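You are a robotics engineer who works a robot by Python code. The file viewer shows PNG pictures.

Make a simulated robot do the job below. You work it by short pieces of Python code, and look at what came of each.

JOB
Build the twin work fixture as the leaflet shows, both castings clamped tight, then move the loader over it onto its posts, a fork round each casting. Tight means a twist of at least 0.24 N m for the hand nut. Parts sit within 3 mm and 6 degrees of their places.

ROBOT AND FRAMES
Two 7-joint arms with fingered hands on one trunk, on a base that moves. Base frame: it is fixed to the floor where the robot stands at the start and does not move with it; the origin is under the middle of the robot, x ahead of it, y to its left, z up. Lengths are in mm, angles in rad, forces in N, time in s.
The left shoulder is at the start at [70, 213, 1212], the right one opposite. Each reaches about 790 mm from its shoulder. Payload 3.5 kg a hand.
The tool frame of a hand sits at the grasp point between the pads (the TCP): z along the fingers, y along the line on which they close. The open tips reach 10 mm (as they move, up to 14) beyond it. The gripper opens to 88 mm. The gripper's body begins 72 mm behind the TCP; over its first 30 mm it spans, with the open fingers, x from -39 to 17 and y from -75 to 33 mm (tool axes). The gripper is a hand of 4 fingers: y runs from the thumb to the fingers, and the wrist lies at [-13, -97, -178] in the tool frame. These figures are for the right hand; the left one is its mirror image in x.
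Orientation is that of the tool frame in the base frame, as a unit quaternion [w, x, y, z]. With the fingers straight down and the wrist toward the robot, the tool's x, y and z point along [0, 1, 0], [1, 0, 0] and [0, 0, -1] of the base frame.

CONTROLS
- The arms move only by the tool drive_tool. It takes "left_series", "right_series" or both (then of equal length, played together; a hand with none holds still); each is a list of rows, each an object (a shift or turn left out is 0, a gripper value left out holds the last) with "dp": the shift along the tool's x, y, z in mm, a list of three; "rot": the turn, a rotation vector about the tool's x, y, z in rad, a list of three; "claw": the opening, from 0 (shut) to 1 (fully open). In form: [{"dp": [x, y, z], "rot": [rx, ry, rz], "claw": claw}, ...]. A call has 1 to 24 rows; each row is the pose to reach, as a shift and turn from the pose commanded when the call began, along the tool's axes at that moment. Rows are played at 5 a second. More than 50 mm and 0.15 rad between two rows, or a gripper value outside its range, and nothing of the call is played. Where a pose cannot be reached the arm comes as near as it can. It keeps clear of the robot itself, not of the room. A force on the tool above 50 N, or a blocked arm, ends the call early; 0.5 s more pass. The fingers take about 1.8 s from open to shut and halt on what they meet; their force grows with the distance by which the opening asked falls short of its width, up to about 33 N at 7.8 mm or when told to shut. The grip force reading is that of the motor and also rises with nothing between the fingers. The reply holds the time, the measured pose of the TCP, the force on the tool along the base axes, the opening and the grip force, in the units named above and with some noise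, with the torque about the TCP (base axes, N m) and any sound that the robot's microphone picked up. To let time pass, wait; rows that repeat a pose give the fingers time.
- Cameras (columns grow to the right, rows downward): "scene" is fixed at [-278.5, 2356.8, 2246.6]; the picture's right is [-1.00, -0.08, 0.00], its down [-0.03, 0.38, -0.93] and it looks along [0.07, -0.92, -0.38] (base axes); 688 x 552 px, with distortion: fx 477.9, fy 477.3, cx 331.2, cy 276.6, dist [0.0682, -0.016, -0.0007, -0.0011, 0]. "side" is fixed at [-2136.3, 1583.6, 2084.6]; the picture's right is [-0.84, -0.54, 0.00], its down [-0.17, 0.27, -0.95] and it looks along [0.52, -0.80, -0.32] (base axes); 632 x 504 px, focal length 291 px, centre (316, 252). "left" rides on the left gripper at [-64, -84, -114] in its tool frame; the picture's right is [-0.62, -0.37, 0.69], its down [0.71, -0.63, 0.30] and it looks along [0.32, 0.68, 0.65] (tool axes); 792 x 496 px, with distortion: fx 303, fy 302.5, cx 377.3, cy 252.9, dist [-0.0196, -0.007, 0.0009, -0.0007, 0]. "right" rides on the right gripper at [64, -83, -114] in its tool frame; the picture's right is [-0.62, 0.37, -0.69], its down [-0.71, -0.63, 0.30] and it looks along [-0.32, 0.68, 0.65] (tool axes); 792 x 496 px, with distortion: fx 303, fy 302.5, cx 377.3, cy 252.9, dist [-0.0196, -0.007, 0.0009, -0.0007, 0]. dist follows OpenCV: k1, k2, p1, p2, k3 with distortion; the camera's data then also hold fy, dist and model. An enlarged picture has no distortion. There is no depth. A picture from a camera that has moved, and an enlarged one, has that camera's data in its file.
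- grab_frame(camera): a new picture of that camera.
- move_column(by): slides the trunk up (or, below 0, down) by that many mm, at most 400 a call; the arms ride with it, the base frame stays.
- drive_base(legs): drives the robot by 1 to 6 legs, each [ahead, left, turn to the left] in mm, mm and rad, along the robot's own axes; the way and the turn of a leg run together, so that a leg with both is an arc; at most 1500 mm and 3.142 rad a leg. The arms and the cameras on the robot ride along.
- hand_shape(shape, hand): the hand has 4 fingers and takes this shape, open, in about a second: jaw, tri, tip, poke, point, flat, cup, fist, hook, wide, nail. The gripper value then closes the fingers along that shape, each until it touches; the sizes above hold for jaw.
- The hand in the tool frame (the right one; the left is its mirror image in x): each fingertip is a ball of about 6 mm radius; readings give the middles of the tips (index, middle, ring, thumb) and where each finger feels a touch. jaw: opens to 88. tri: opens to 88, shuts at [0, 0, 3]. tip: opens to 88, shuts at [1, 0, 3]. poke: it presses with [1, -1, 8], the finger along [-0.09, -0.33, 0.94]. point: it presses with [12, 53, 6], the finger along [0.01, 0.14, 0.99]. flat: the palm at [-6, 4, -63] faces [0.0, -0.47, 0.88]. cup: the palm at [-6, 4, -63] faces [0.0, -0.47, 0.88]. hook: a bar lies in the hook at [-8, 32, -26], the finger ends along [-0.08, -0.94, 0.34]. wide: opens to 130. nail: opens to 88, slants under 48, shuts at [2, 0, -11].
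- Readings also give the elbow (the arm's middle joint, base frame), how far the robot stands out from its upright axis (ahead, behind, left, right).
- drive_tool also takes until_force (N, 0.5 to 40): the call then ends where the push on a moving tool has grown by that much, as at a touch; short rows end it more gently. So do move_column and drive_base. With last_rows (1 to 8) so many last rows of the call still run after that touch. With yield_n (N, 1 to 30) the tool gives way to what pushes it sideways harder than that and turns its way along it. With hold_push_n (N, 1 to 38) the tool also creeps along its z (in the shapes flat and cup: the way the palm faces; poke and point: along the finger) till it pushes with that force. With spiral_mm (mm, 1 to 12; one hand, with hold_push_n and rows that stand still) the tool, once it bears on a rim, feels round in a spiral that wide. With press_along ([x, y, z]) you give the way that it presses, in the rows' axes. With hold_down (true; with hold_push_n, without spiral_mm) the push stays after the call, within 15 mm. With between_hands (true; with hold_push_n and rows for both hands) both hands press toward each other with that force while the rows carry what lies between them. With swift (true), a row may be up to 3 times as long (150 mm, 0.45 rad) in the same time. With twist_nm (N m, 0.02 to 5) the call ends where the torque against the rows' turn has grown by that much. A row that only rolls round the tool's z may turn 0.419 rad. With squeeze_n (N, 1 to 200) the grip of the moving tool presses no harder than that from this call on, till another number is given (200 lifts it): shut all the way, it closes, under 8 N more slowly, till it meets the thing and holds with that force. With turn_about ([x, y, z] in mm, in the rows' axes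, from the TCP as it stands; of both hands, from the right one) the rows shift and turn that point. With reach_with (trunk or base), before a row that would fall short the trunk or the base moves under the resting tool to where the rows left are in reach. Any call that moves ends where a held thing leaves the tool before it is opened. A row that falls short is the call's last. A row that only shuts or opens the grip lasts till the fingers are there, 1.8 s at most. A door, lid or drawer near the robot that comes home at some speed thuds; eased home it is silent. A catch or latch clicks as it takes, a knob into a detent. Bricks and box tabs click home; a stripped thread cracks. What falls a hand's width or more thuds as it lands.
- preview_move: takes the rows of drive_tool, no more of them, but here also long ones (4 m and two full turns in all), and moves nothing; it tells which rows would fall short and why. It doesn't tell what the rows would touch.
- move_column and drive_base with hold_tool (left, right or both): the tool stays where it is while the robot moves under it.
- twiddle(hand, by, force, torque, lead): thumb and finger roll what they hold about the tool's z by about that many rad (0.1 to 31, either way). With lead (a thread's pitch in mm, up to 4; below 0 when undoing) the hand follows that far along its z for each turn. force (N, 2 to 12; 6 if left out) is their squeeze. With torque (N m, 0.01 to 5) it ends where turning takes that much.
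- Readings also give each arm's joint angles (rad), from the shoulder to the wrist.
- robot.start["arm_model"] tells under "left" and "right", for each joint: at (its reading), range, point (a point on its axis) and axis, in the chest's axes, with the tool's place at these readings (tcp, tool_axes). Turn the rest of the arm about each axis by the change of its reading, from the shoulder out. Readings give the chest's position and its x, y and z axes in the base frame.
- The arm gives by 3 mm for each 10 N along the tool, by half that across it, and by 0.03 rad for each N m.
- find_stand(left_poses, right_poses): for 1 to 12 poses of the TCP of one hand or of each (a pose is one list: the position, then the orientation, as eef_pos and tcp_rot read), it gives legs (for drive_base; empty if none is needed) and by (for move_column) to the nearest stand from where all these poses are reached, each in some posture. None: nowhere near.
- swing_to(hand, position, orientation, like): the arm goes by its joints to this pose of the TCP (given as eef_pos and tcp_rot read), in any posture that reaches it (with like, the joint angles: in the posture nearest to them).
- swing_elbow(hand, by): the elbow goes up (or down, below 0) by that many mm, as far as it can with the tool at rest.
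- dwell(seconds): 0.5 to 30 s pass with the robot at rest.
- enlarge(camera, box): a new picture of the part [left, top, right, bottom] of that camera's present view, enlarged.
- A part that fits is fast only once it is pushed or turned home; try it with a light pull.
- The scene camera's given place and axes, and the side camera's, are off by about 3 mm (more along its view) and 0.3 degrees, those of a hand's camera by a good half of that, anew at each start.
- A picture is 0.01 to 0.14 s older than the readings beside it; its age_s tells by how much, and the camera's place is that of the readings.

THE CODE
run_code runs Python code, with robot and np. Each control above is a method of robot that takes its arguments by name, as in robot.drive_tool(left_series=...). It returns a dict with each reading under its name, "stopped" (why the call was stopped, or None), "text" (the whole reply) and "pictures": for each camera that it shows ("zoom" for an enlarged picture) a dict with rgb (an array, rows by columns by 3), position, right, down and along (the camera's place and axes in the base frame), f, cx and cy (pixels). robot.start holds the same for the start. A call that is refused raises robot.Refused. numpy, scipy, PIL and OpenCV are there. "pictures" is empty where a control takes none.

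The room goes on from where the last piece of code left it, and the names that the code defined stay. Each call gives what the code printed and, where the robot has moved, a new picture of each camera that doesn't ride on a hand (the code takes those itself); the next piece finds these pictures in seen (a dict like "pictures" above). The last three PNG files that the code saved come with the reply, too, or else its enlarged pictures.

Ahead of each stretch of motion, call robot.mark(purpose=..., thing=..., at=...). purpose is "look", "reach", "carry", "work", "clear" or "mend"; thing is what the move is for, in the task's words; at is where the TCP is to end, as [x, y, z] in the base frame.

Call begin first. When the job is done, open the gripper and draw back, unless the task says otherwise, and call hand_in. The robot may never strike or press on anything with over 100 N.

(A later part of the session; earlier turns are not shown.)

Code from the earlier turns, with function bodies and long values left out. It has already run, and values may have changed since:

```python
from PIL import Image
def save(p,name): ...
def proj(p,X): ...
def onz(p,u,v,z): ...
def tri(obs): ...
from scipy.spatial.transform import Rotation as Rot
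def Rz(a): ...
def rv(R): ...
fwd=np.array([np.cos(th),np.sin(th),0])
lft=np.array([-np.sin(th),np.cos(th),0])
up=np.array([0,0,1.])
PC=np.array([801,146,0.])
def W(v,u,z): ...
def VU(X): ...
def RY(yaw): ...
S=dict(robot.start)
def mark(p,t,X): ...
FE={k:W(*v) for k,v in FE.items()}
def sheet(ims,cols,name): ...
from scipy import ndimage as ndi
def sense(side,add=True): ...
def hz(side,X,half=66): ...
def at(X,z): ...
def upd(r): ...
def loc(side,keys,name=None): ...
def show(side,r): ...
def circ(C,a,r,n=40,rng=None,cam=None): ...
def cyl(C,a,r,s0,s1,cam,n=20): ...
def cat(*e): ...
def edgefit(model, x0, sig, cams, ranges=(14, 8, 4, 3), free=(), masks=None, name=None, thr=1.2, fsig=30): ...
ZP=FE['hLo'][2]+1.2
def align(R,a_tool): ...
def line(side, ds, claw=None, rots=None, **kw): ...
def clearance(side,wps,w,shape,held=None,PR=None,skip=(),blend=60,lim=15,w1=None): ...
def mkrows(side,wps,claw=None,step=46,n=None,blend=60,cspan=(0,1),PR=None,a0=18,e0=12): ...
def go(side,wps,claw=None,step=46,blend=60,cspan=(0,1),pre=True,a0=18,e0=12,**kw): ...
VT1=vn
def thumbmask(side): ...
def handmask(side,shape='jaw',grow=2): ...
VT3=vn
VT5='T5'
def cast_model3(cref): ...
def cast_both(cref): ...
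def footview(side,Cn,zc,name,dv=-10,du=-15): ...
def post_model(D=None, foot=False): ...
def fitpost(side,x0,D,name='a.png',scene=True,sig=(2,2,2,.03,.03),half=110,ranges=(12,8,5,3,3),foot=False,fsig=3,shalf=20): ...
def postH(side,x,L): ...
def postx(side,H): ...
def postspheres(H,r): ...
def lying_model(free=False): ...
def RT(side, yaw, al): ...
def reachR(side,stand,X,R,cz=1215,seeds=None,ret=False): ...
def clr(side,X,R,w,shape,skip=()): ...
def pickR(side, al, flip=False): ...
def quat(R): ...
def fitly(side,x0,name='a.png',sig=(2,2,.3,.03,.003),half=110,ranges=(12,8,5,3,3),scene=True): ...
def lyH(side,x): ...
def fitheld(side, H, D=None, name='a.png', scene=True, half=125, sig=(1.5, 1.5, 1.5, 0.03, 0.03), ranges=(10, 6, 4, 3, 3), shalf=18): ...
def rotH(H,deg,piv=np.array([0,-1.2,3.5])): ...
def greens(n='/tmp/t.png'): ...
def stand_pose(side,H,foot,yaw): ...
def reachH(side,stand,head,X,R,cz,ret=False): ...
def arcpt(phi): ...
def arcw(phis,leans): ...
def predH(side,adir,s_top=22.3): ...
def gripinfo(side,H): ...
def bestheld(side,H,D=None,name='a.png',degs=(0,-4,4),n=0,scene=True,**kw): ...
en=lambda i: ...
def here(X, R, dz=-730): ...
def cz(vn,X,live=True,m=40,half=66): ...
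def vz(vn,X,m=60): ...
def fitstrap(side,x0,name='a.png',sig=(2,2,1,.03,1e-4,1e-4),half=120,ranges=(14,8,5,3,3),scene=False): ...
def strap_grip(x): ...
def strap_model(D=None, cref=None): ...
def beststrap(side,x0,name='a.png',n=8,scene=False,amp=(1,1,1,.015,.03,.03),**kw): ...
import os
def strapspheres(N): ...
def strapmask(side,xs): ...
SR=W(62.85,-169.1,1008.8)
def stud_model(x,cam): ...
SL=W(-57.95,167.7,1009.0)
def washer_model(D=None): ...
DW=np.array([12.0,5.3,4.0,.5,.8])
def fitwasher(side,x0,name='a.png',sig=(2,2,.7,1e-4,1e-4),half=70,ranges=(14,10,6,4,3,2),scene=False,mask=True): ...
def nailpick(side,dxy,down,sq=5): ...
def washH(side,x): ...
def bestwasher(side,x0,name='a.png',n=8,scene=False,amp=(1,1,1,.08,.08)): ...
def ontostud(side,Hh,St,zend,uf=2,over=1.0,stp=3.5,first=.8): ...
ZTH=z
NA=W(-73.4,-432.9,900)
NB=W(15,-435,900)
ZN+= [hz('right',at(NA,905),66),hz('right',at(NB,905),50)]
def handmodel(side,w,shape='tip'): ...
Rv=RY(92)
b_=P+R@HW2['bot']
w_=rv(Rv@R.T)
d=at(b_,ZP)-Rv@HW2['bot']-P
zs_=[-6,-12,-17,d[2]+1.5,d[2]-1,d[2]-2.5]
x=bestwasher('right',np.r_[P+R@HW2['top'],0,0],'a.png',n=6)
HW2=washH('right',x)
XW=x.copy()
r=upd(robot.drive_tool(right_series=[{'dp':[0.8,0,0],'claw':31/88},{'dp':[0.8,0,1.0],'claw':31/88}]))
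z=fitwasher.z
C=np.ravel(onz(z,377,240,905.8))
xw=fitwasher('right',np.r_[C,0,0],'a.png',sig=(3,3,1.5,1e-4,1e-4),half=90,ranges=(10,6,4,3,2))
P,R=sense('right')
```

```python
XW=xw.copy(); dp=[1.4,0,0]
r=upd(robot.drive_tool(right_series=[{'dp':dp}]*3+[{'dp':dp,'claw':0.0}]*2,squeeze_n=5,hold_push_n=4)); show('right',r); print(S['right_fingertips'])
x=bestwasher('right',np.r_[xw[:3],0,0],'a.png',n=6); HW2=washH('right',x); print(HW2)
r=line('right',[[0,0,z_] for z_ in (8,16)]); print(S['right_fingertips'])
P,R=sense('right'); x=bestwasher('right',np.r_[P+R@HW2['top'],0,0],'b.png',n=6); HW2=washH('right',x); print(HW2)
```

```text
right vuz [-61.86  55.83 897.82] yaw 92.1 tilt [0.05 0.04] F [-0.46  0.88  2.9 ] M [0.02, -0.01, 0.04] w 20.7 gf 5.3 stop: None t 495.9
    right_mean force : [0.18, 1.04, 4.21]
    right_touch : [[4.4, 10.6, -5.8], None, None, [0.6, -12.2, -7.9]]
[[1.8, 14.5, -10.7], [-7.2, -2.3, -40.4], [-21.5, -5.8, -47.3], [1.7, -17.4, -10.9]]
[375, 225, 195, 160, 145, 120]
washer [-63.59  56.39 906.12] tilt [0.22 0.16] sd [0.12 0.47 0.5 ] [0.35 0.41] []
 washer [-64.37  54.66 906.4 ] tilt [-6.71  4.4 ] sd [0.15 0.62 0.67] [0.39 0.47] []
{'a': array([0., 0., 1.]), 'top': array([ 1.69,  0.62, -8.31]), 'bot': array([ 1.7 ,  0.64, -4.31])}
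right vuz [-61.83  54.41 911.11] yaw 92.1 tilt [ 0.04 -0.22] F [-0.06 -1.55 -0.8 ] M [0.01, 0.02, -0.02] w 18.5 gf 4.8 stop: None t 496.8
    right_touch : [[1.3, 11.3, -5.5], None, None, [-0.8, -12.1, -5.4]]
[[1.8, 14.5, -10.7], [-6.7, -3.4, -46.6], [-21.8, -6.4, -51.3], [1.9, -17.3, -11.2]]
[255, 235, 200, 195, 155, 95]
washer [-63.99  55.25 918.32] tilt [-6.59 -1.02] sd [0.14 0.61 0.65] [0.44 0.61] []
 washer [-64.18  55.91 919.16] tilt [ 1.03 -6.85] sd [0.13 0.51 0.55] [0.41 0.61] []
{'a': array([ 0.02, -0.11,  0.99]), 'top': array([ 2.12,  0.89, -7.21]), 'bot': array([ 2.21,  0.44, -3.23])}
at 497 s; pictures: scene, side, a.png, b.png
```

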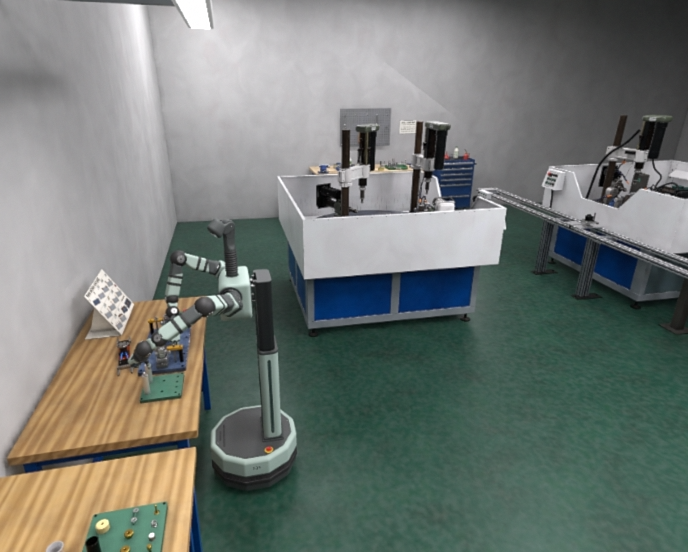

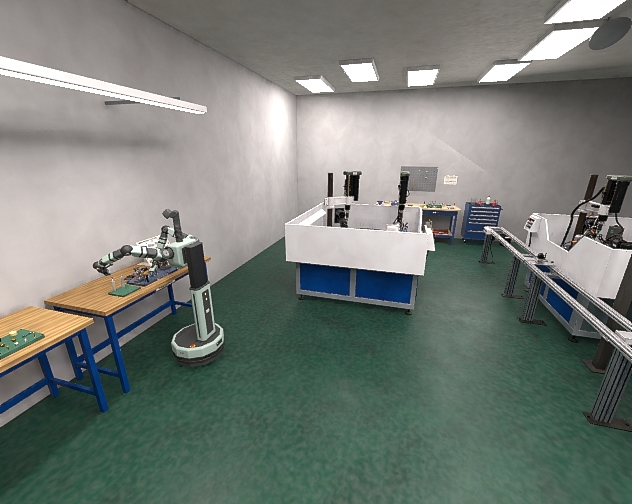

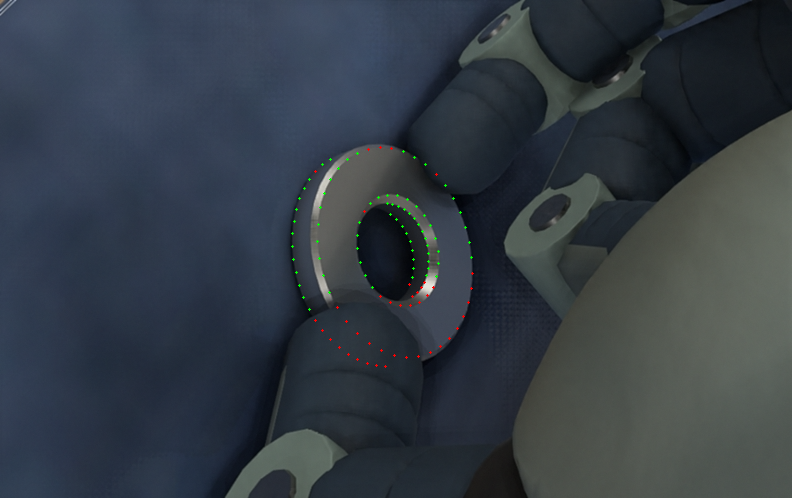

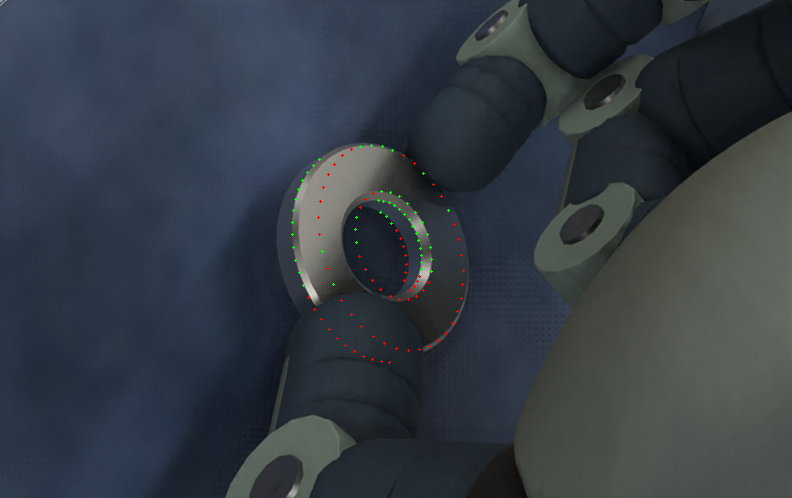

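```python
def bestwasher2(side,x0,name='a.png',n=14,amp=(1,1,1,.2,.2)):
    rng=np.random.default_rng(5); out=[]; sense(side); z=hz(side,np.array(x0[:3]),90); mk=thumbmask(side)(z)
    for i in range(n):
        xs_=np.array(x0[:5])+(rng.normal(size=5)*amp if i else 0)
        xx,sd=edgefit(washer_model(DW),xs_,np.array((2,2,1.5,.3,.3)),[z],ranges=(14,10,6,4,3,2),name='/tmp/t.png',thr=.9,masks=[mk])
        g,im=greens(); out.append((g,xx,im))
    out.sort(key=lambda o:-o[0]); print([o[0] for o in out]); Image.fromarray(out[0][2]).save(name); os.remove('/tmp/t.png')
    for o in out[:3]: print(washH(side,o[1]))
    return out[0][1]
x0=np.r_[P+R@np.array([2,0,-7.2]),0,0]
wv=R@np.array([0,-0.25,0]); x0[3:]=wv[:2]
x=bestwasher2('right',x0); HW2=washH('right',x)
```

```text
[425, 425, 425, 425, 425, 425, 220, 210, 205, 185, 185, 170, 160, 160]
{'a': array([-0.12, -0.  ,  0.99]), 'top': array([ 3.  ,  0.12, -7.28]), 'bot': array([ 2.52,  0.1 , -3.31])}
{'a': array([-0.12, -0.01,  0.99]), 'top': array([ 3.08, -0.01, -7.46]), 'bot': array([ 2.61, -0.04, -3.49])}
{'a': array([-0.12, -0.01,  0.99]), 'top': array([ 3.04,  0.07, -7.36]), 'bot': array([ 2.56,  0.05, -3.39])}
at 497 s; pictures: a.png
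```

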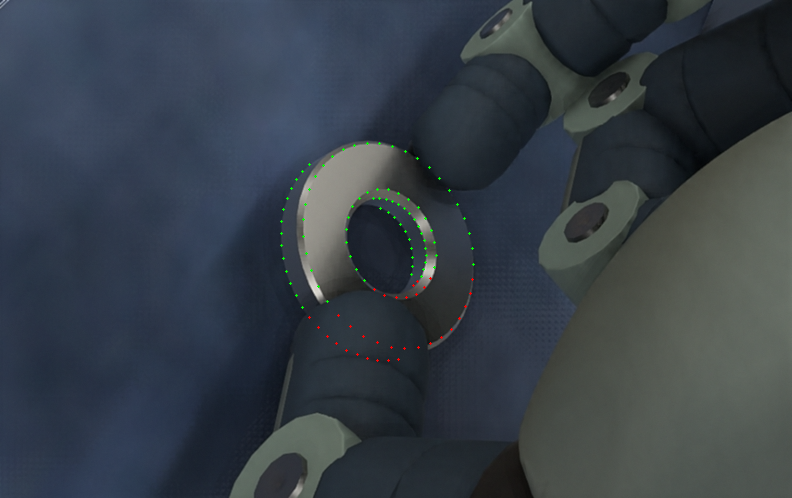

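```python
Rt=align(RY(92),HW2['a']); Tt=at(SL,1009+6)-Rt@HW2['bot']
mark('carry','washer',Tt)
r=line('right',[[0,0,z_] for z_ in (8,18,28)]); print(S['right_fingertips'])
if r['stopped'] is None:
    P,R=sense('right'); x[:3]=P+R@HW2['top']; x=bestwasher2('right',x,n=8,amp=(.7,.7,.7,.1,.1)); HW2=washH('right',x)
```

```text
right vuz [-61.92  53.81 939.6 ] yaw 92.1 tilt [ 0.18 -0.27] F [0.98 0.12 0.1 ] M [0.01, -0.02, 0.01] w 17.7 gf 5.4 stop: None t 497.8
    right_touch : [[1.0, 10.5, -5.1], None, None, [0.5, -12.4, -4.3]]
[[1.8, 14.9, -9.8], [-6.8, -2.2, -48.2], [-21.1, -3.6, -52.6], [1.9, -17.3, -11.2]]
[405, 405, 405, 405, 400, 400, 400, 175]
{'a': array([-0.13, -0.03,  0.99]), 'top': array([ 2.69,  0.39, -6.8 ]), 'bot': array([ 2.16,  0.28, -2.84])}
{'a': array([-0.13, -0.03,  0.99]), 'top': array([ 2.64,  0.45, -6.72]), 'bot': array([ 2.12,  0.34, -2.76])}
{'a': array([-0.13, -0.03,  0.99]), 'top': array([ 2.65,  0.45, -6.72]), 'bot': array([ 2.12,  0.34, -2.75])}
at 498 s; pictures: scene, side, a.png
```

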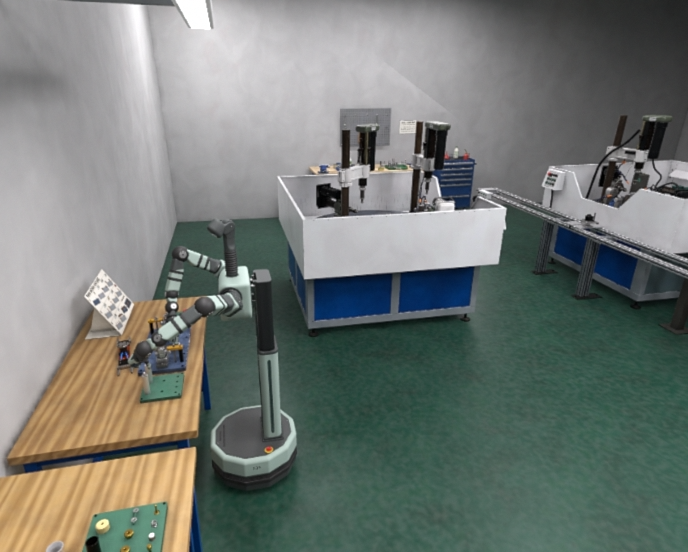

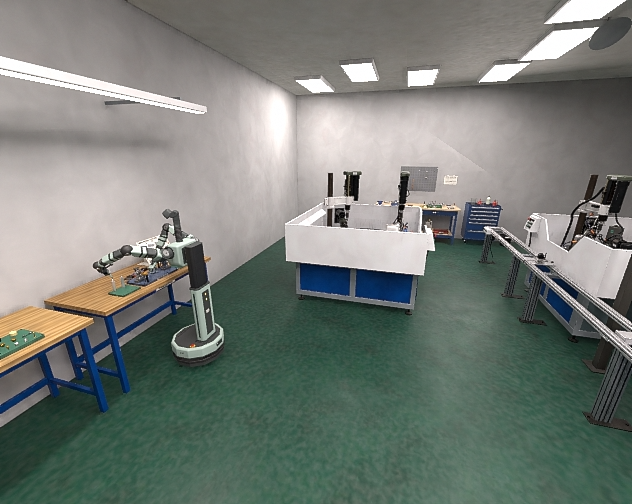

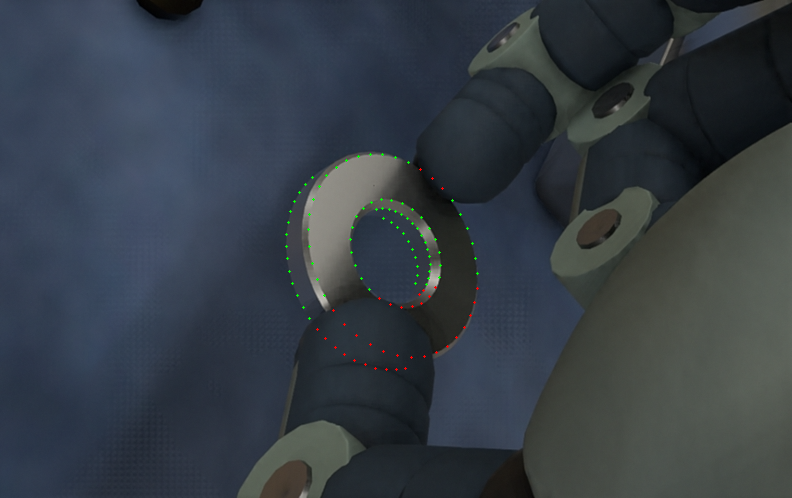

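```python
HW2=dict(a=np.array([-.125,-.02,.992]),top=np.array([2.85,.25,-7.05])); HW2['bot']=HW2['top']+4*HW2['a']
P,R=sense('right')
for yw in (85,92,100,110):
    Rt=align(RY(yw),HW2['a']); Tt=at(SL,1009+6)-Rt@HW2['bot']; Te=at(SL,993)-Rt@HW2['bot']
    wps=[(W(-60,70,1010),Rt),(W(-58,125,1030),Rt),(at(Tt,1028),Rt),(Tt,Rt),(Te,Rt)]
    print(yw,end=' '); clearance('right',wps,19,'nail',blend=30,skip=())
    rows=mkrows('right',wps,None,46,None,40); print(robot.preview_move(right_series=rows)['text'][:100])
```

```text
85 clearance {'studL': (3.8, '100%', [-7, 8, -27]), 'castL': (6.8, '100%', [-22, 6, -33]), 'castL_blk': (6.3, '100%', [-24, 31, -32]), 'strapL': (1.3, '100%', [2, 16, -10])}
every row is in reach
right fingertips at the last pose, as now bent (base frame): [[694.0, 304.0, 1
92 clearance {'studL': (3.8, '100%', [-7, 8, -27]), 'castL': (7.7, '100%', [-22, 6, -33]), 'strapL': (1.4, '100%', [2, 16, -10]), 'castL_blk': (9.4, '100%', [-24, 31, -32])}
every row is in reach
right fingertips at the last pose, as now bent (base frame): [[693.0, 304.0, 1
100 clearance {'studL': (3.9, '100%', [-7, 8, -27]), 'strapL': (1.4, '100%', [2, 16, -10]), 'castL': (9.5, '100%', [-22, 6, -33]), 'castL_blk': (13.1, '100%', [-23, 14, -33])}
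every row is in reach
right fingertips at the last pose, as now bent (base frame): [[691.0, 303.0, 1
110 clearance {'studL': (3.9, '100%', [-7, 8, -27]), 'strapL': (1.3, '100%', [2, 16, -10]), 'castL': (12.7, '100%', [-22, 6, -33]), 'castL_blk': (14.8, '100%', [-22, 6, -33])}
every row is in reach
right fingertips at the last pose, as now bent (base frame): [[689.0, 302.0, 1
at 498 s; pictures: scene, side
```

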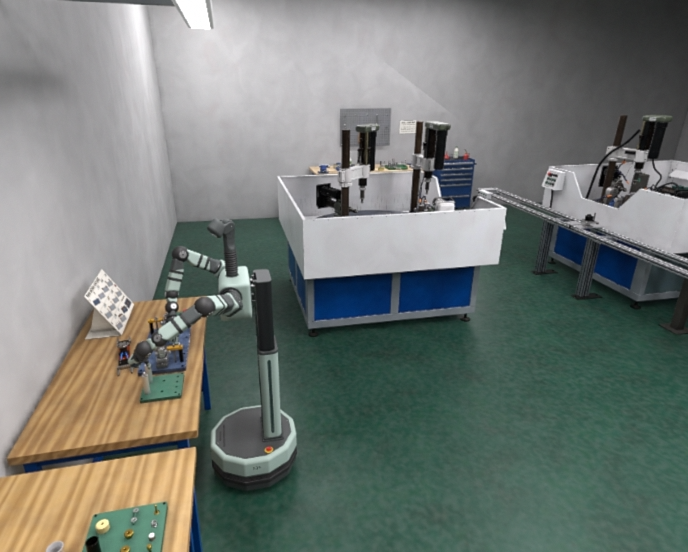

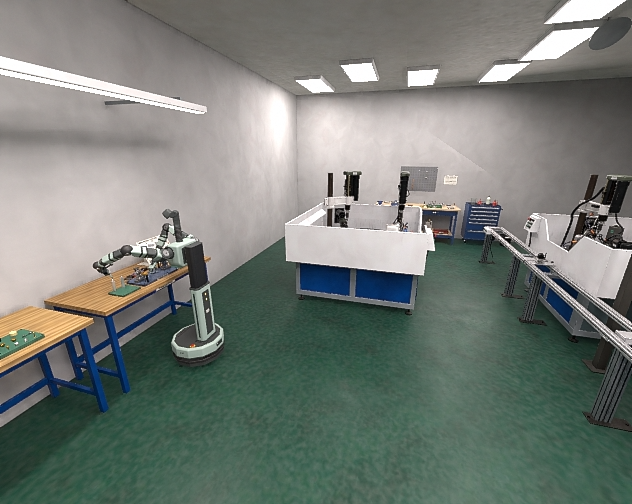

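```python
Rt=align(RY(94),HW2['a']); Tt=at(SL,1009+6)-Rt@HW2['bot']
wps=[(W(-60,70,1010),Rt),(W(-57,125,1028),Rt),(at(Tt,1026),Rt),(Tt,Rt)]
mark('carry','washer',Tt)
r=go('right',wps,blend=30,step=32,a0=9,e0=7); print(S['right_fingertips'])
if r['stopped'] is None:
    vn=loc('right',['bNL','bNl','bFL','bFl'],'b.png')
    P,R=sense('right'); x=x_=np.r_[P+R@HW2['top'],0,0]; x=bestwasher2('right',x,n=8,amp=(.7,.7,.7,.1,.1)); H_=washH('right',x)
    z=hz('right',at(SL,985),130); xs_,sd=edgefit(stud_model,SL.copy(),np.array([1.5,1.5,.5]),[z],ranges=(8,5,3,2),name='c.png',masks=[handmask('right')(z) if 0 else None]); print(VU(xs_),sd,VU(SL),'bot',VU(P+R@H_['bot']))
```

```text
right vuz [ -54.26  168.41 1012.87] yaw 94.0 tilt [-7.47  0.95] F [0.71 0.62 0.2 ] M [0.02, -0.03, 0.01] w 17.7 gf 5.3 stop: None t 500.0
    right_touch : [[0.4, 11.1, -5.5], None, None, [0.0, -12.1, -4.8]]
[[1.8, 14.9, -9.8], [-6.8, -2.2, -48.2], [-21.1, -3.6, -52.6], [1.9, -17.3, -11.2]]
R78 corr [-0.21 -0.4   0.04 -0.71  0.27 -0.77] {'bNl': 0.04}
[410, 410, 410, 410, 405, 405, 405, 405]
{'a': array([-0.13, -0.03,  0.99]), 'top': array([ 2.89,  0.16, -7.02]), 'bot': array([ 2.35,  0.02, -3.06])}
{'a': array([-0.13, -0.03,  0.99]), 'top': array([ 2.86,  0.21, -6.96]), 'bot': array([ 2.32,  0.08, -3.  ])}
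{'a': array([-0.13, -0.03,  0.99]), 'top': array([ 2.86,  0.2 , -6.97]), 'bot': array([ 2.33,  0.07, -3.01])}
[ -58.12  167.61 1009.52] [0.04 0.11 0.2 ] [ -57.95  167.7  1009.  ] bot [ -56.65  167.17 1016.13]
at 500 s; pictures: scene, side, b.png, a.png, c.png
```

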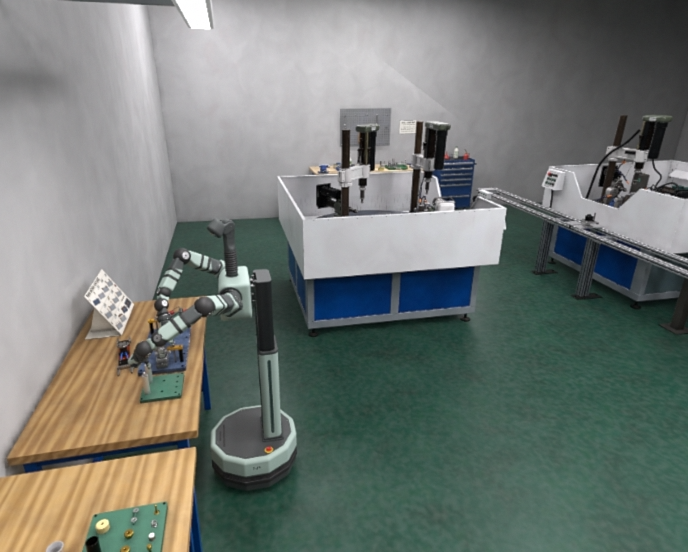

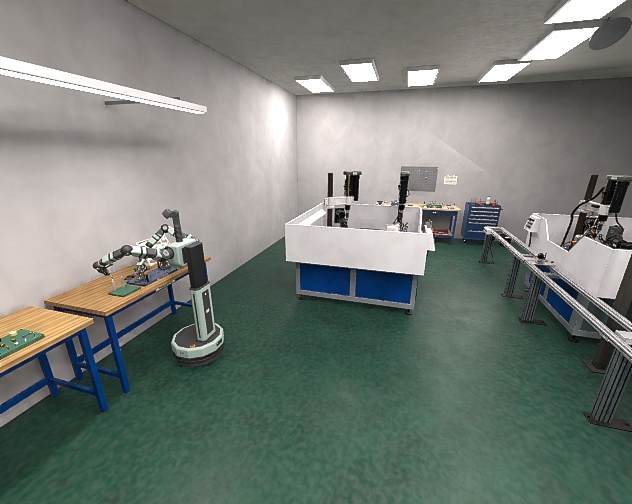

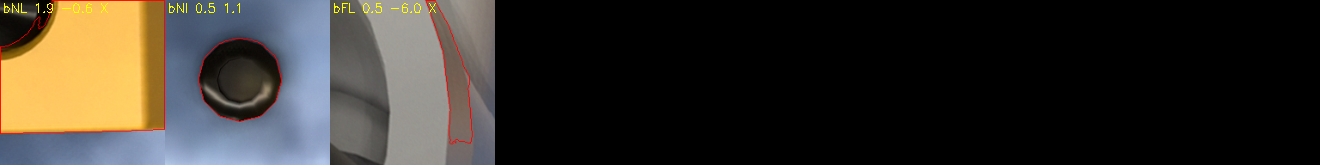

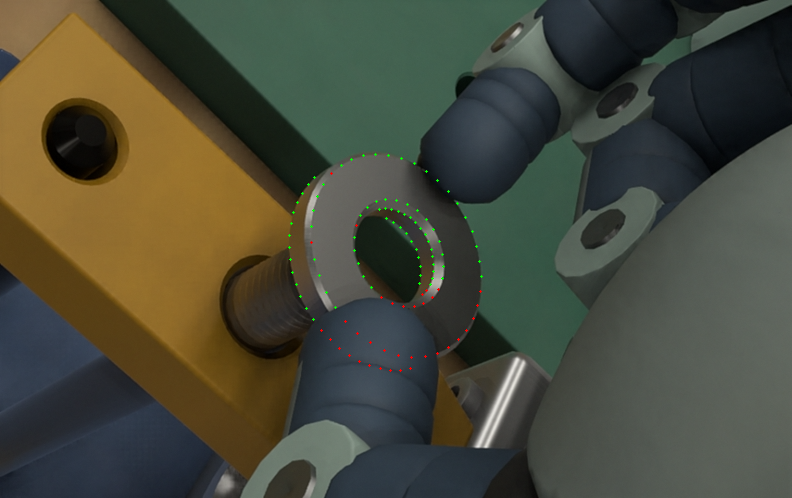

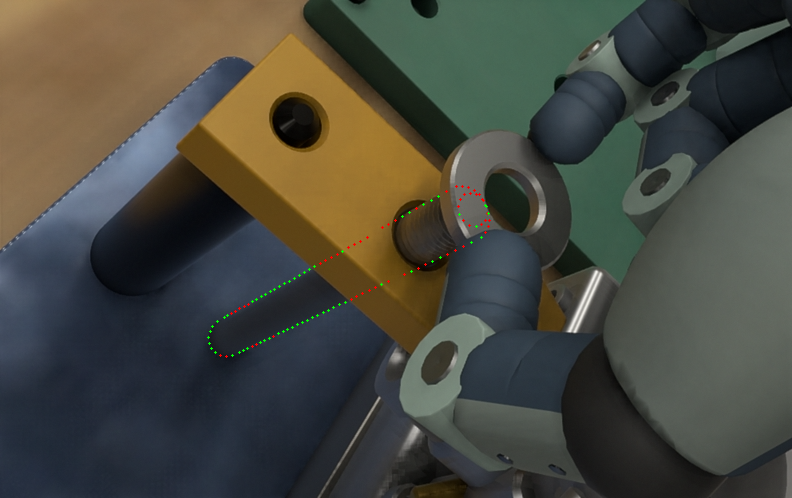

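```python
HW2=H_
r=ontostud('right',HW2,at((SL+xs_)/2,1009),993.2)
z=hz('right',at(SL,997),70); save(z,'a.png')
```

```text
shift [-1.41  0.52 -0.81] rot [ 0.36  0.49 -0.  ]
right vuz [ -55.97  169.03 1004.98] yaw 93.9 tilt [-7.67  1.38] F [ 0.56  0.45 -0.3 ] M [-0.04, 0.01, -0.01] w 17.8 gf 5.1 stop: stopped in row 6 (right hand): the force on the tool changed by as much as was asked; the commanded pose now lies on the row's line, as far along as the tool got t 501.6
    right_touch : [[0.9, 11.4, -5.3], None, None, [0.8, -12.6, -5.9]]
    stopped in row 6 (right hand) : the force on the tool changed by as much as was asked; the commanded pose now lies on the row's line, as far along as the tool got
bottom at [ -57.89  168.81 1008.32]
at 502 s; pictures: scene, side, a.png
```

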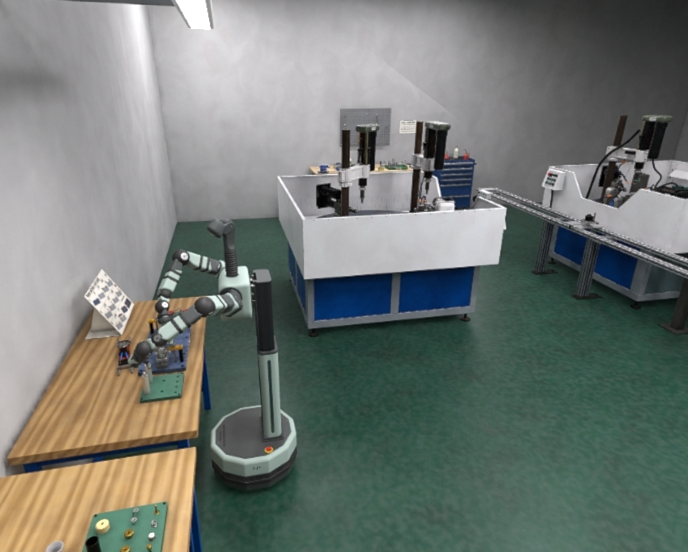

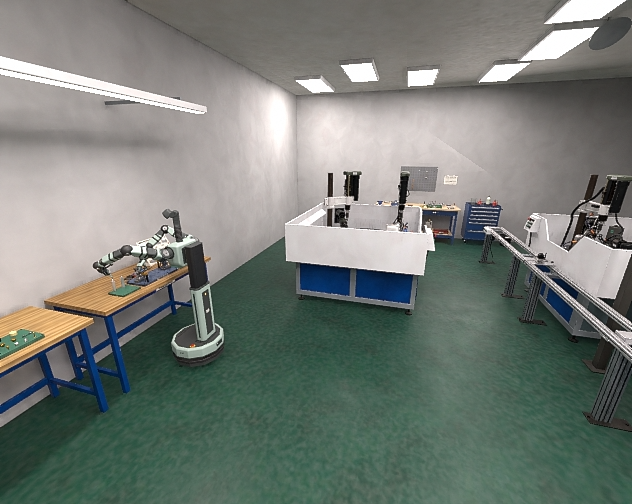

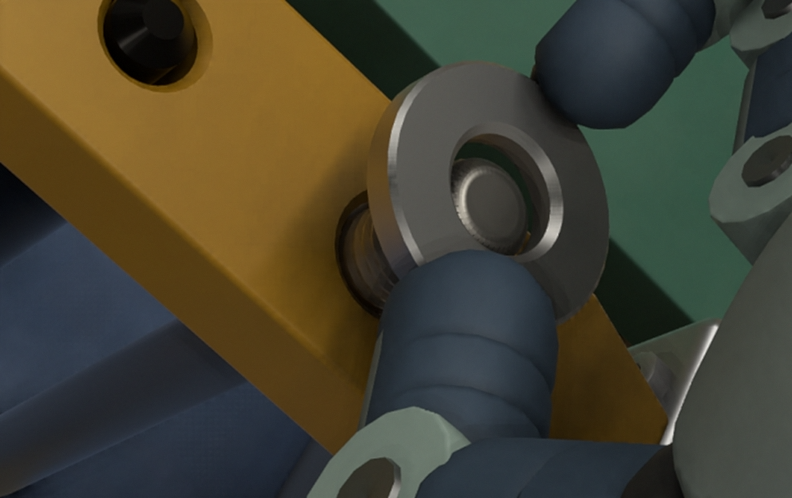

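```python
P,R=sense('right'); x=bestwasher2('right',np.r_[P+R@HW2['top'],0,0],n=5,amp=(.7,.7,.7,.1,.1)); H_=washH('right',x)
z=hz('right',at(SL,997),70); Ct=np.ravel(onz(z,495,206,1009)); print('stud top seen',VU(Ct),'washer bot',VU(P+R@H_['bot']),'bot(HW2)',VU(P+R@HW2['bot']))
d=at(Ct-(P+R@H_['bot']),0); print(VU(d+PC))
```

```text
[410, 410, 410, 405, 195]
{'a': array([-0.1 , -0.04,  0.99]), 'top': array([ 2.98,  0.23, -6.85]), 'bot': array([ 2.57,  0.07, -2.87])}
{'a': array([-0.1 , -0.04,  0.99]), 'top': array([ 2.98,  0.23, -6.85]), 'bot': array([ 2.57,  0.07, -2.87])}
{'a': array([-0.1 , -0.04,  0.99]), 'top': array([ 2.96,  0.25, -6.83]), 'bot': array([ 2.55,  0.09, -2.86])}
stud top seen [ -56.98  169.28 1009.  ] washer bot [ -58.13  168.84 1008.16] bot(HW2) [ -57.89  168.81 1008.32]
[1.15 0.44 0.  ]
at 502 s; pictures: a.png
```

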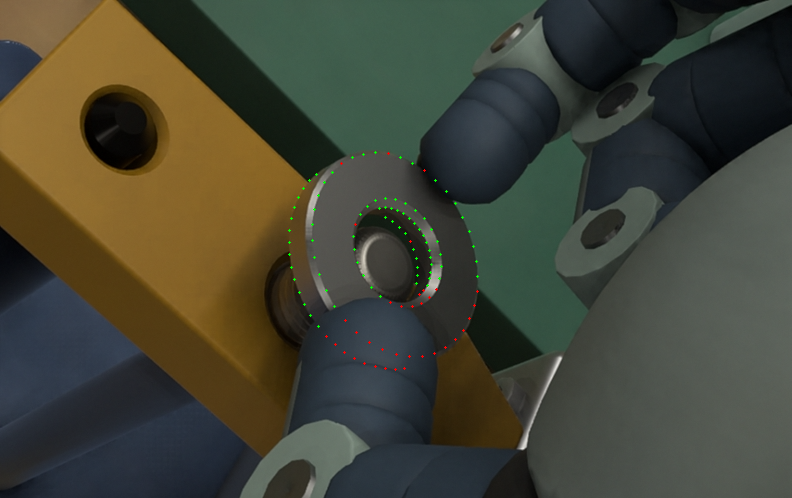

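```python
z1=hz('right',at(SL,985),130); z2=hz('right',at(SL,1005),60)
def sm2(x,cam):
    C=x[:3]; return cat(cyl(C,up,4.6,-104,-55,cam,30),circ(C-[0,0,106.7],up,4.6,10,rng=(-80,80),cam=cam),circ(C,up,2.9,14),circ(C-[0,0,2.2],up,4.8,8,rng=(140,240),cam=cam))
xs_,sd=edgefit(sm2,W(-57.3,168.8,1009.3),np.array([1.5,1.5,1.5]),[z1,z2],ranges=(6,4,3,2),name='a.png'); print(VU(xs_),sd,VU(SL),'bot',VU(P+R@HW2['bot']))
```

```text
[ -56.89  170.08 1007.81] [0.03 0.21 0.24] [ -57.95  167.7  1009.  ] bot [ -57.89  168.81 1008.32]
at 502 s; pictures: a.png
```

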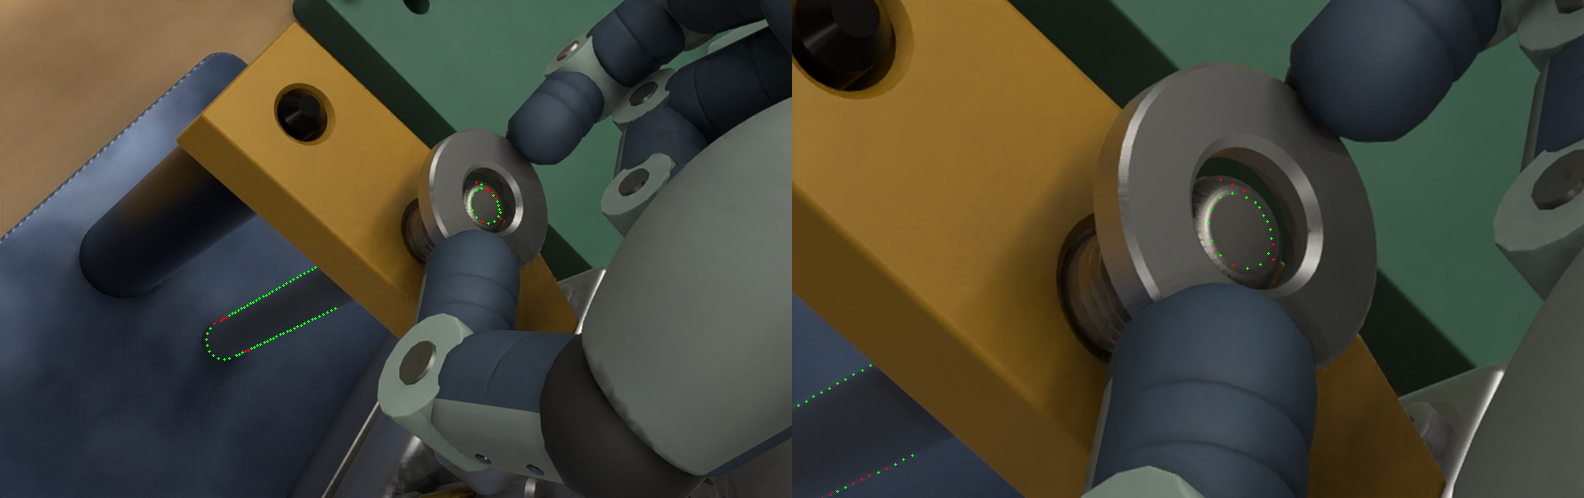

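```python
d=0.8*fwd+0.8*lft
r=line('right',[d-[0,0,z_] for z_ in (.5,3,6,9.5,13,15.5,17)],until_force=3)
P,R=sense('right'); print(VU(P+R@HW2['bot']))
z=hz('right',at(SL,997),70); save(z,'a.png')
```

```text
right vuz [-55.95 168.78 990.31] yaw 93.9 tilt [-7.67  1.22] F [-1.88 -0.99  0.2 ] M [0.01, -0.01, -0.07] w 17.0 gf 5.3 stop: stopped in row 7 (right hand): the force on the tool changed by as much as was asked; the commanded pose now lies on the row's line, as far along as the tool got t 503.5
    right_touch : [[0.8, 10.0, -4.5], None, None, [0.9, -12.8, -5.6]]
    stopped in row 7 (right hand) : the force on the tool changed by as much as was asked; the commanded pose now lies on the row's line, as far along as the tool got
[-57.87 168.58 993.66]
at 503 s; pictures: scene, side, a.png
```

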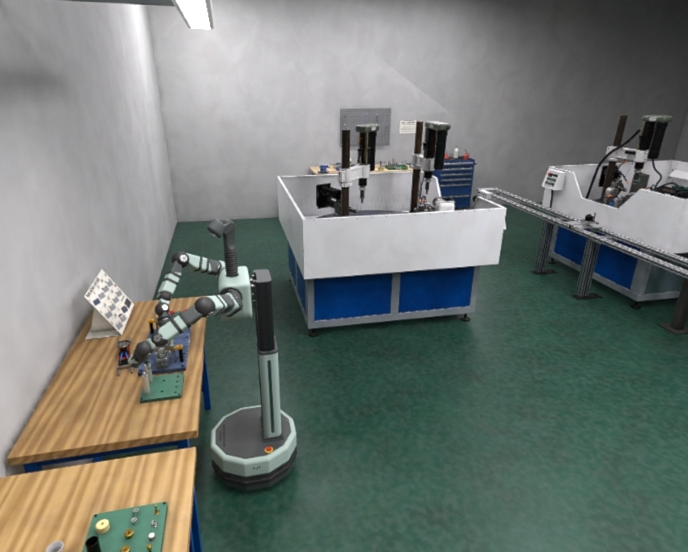

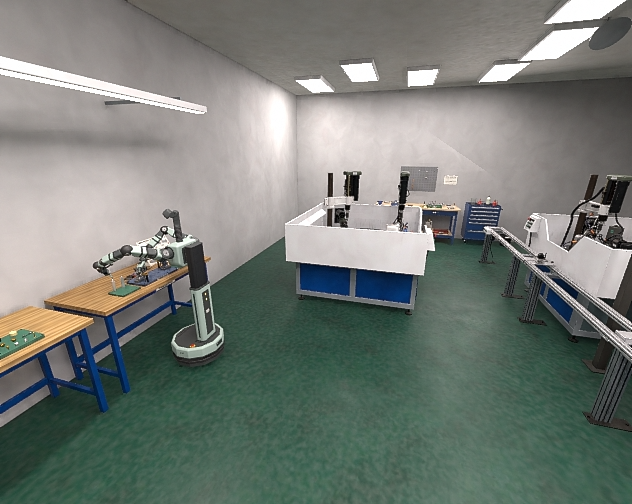

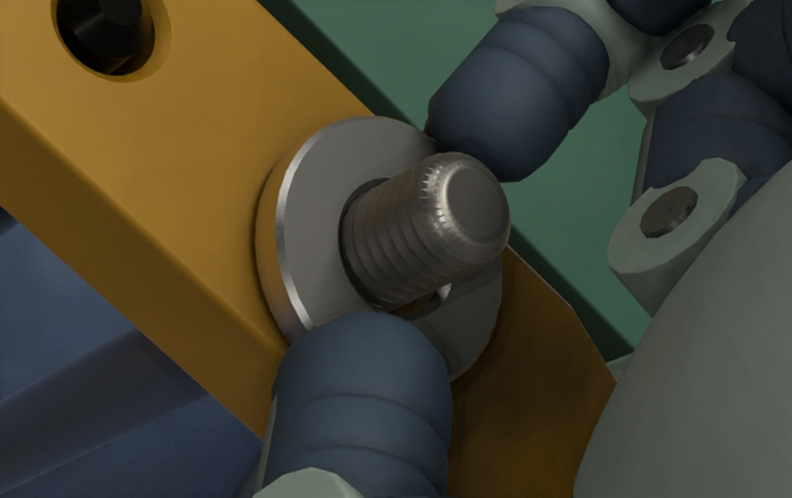

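```python
def nut_model(D=None):
    def m(x,cam):
        C=x[:3]; a=Rot.from_rotvec([x[3],x[4],0]).apply([0,0,1.]); rt,rh,ch,rk,hk,rb,Hn=x[5:] if D is None else D
        return cat(circ(C,a,rt,40),circ(C,a,rh+ch,16,rng=(70,290),cam=cam),circ(C-a*ch,a,rh,14,rng=(110,250),cam=cam),circ(C-a*hk,a,rk,24,rng=(-80,80),cam=cam),
                   cyl(C,a,rk,-hk+1,-3,cam,6),circ(C-a*(Hn-.8),a,rb,14,rng=(-60,60),cam=cam))
    return m
# triangulate the holes first
zA=[ZN[0],ZN[2],vz(VT3,NA),vz(VT5,NA)]; zB=[ZN[1],ZN[3],vz(VT1,NB),vz(VT5,NB)]
sheet([np.asarray(q['rgb']).astype(np.uint8) for q in zA[2:]+zB[2:]],2,'a.png')
# pitch: intensity profile along the stud's near side
z=ZTH; e=at(z['position']-SR,0); e/=np.linalg.norm(e)
for ang in (-35,0,35):
    e_=Rz(np.radians(ang))@e; zz_=np.arange(997,1007,.02); uv=proj(z,np.array([at(SR+4.8*e_,q) for q in zz_])); g=ndi.map_coordinates(ndi.gaussian_filter(np.asarray(z['rgb']).mean(2),1.5),[uv[:,1],uv[:,0]],order=1)
    g=g-ndi.gaussian_filter1d(g,60); ps_l=np.arange(.8,2.5,.01); a_=[abs((g*np.hanning(len(g))*np.exp(2j*np.pi*zz_/p_)).sum()) for p_ in ps_l]; print('pitch',ps_l[np.argmax(a_)])
```

```text
pitch 1.4900000000000007
pitch 1.5100000000000007
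pitch 1.5100000000000007
at 503 s; pictures: a.png
```

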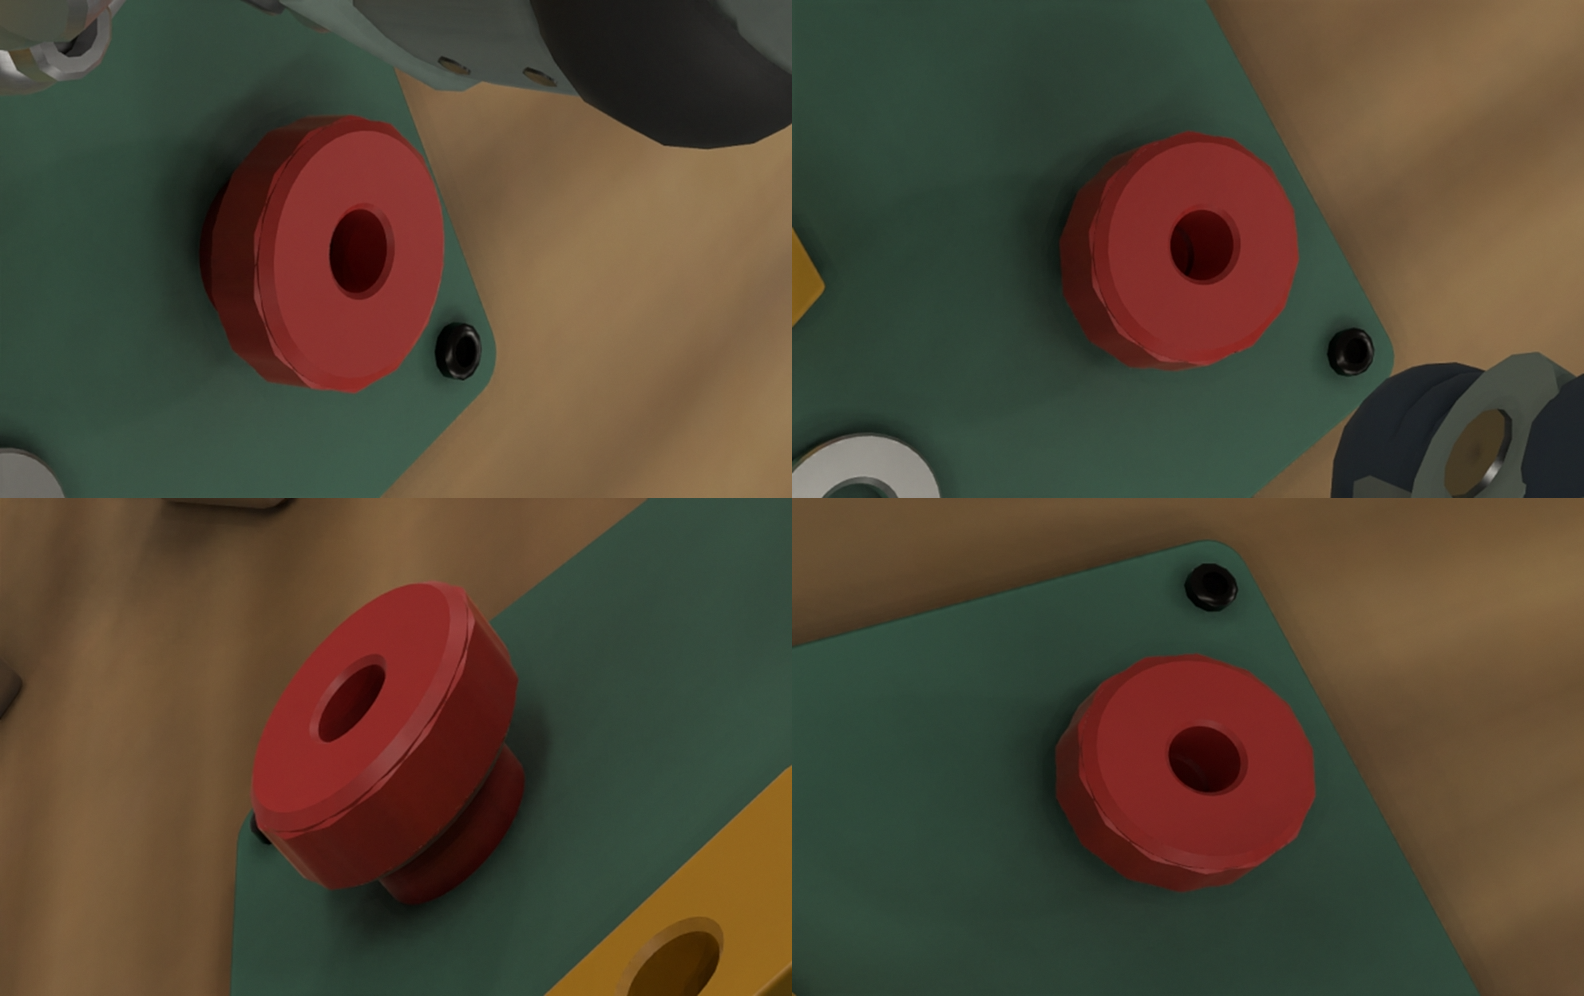

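```python
XA,e=tri([(zA[0],521,197),(zA[1],448,208),(zA[2],362,251),(zA[3],413,244)]); print(VU(XA),e)
XB,e=tri([(zB[0],482,181),(zB[1],438,178),(zB[2],347,201),(zB[3],416,260)]); print(VU(XB),e)
D0n=np.array([15.5,5,1,18,14,11,XB[2]-888])
xb,sd=edgefit(nut_model(),np.r_[XB,0,0,D0n],np.array([1,1,1,1e-4,1e-4,2,1,.5,2,3,2,2]),zB,ranges=(20,14,8,5,3,2),free=(0,1,2,3),fsig=6,name='a.png',thr=.7); print(VU(xb[:3]),xb[5:],sd)
xa,sd=edgefit(nut_model(),np.r_[XA,0,0,xb[5:]],np.array([1,1,1,1e-4,1e-4,1,1,.5,1,1,1,1]),zA,ranges=(14,8,5,3,2),free=(0,1,2,3),fsig=6,name='b.png',thr=.7); print(VU(xa[:3]),xa[5:],sd)
```

```text
[ -72.54 -429.89  912.34] [1.11, 1.33, 1.07, 0.5]
[  14.18 -429.03  912.59] [0.98, 1.08, 0.3, 1.02]
[  13.28 -428.67  912.81] [15.33  5.21  0.81 17.52 11.84 11.99 23.86] [0.4  0.2  0.34 0.   0.   0.03 0.02 0.01 0.04 0.04 0.11 0.12]
[ -72.48 -430.    912.55] [15.4   5.06  0.49 17.32 12.03 12.88 22.25] [0.31 0.18 0.39 0.   0.   0.03 0.03 0.03 0.04 0.07 0.13 0.22]
at 503 s; pictures: a.png, b.png
```

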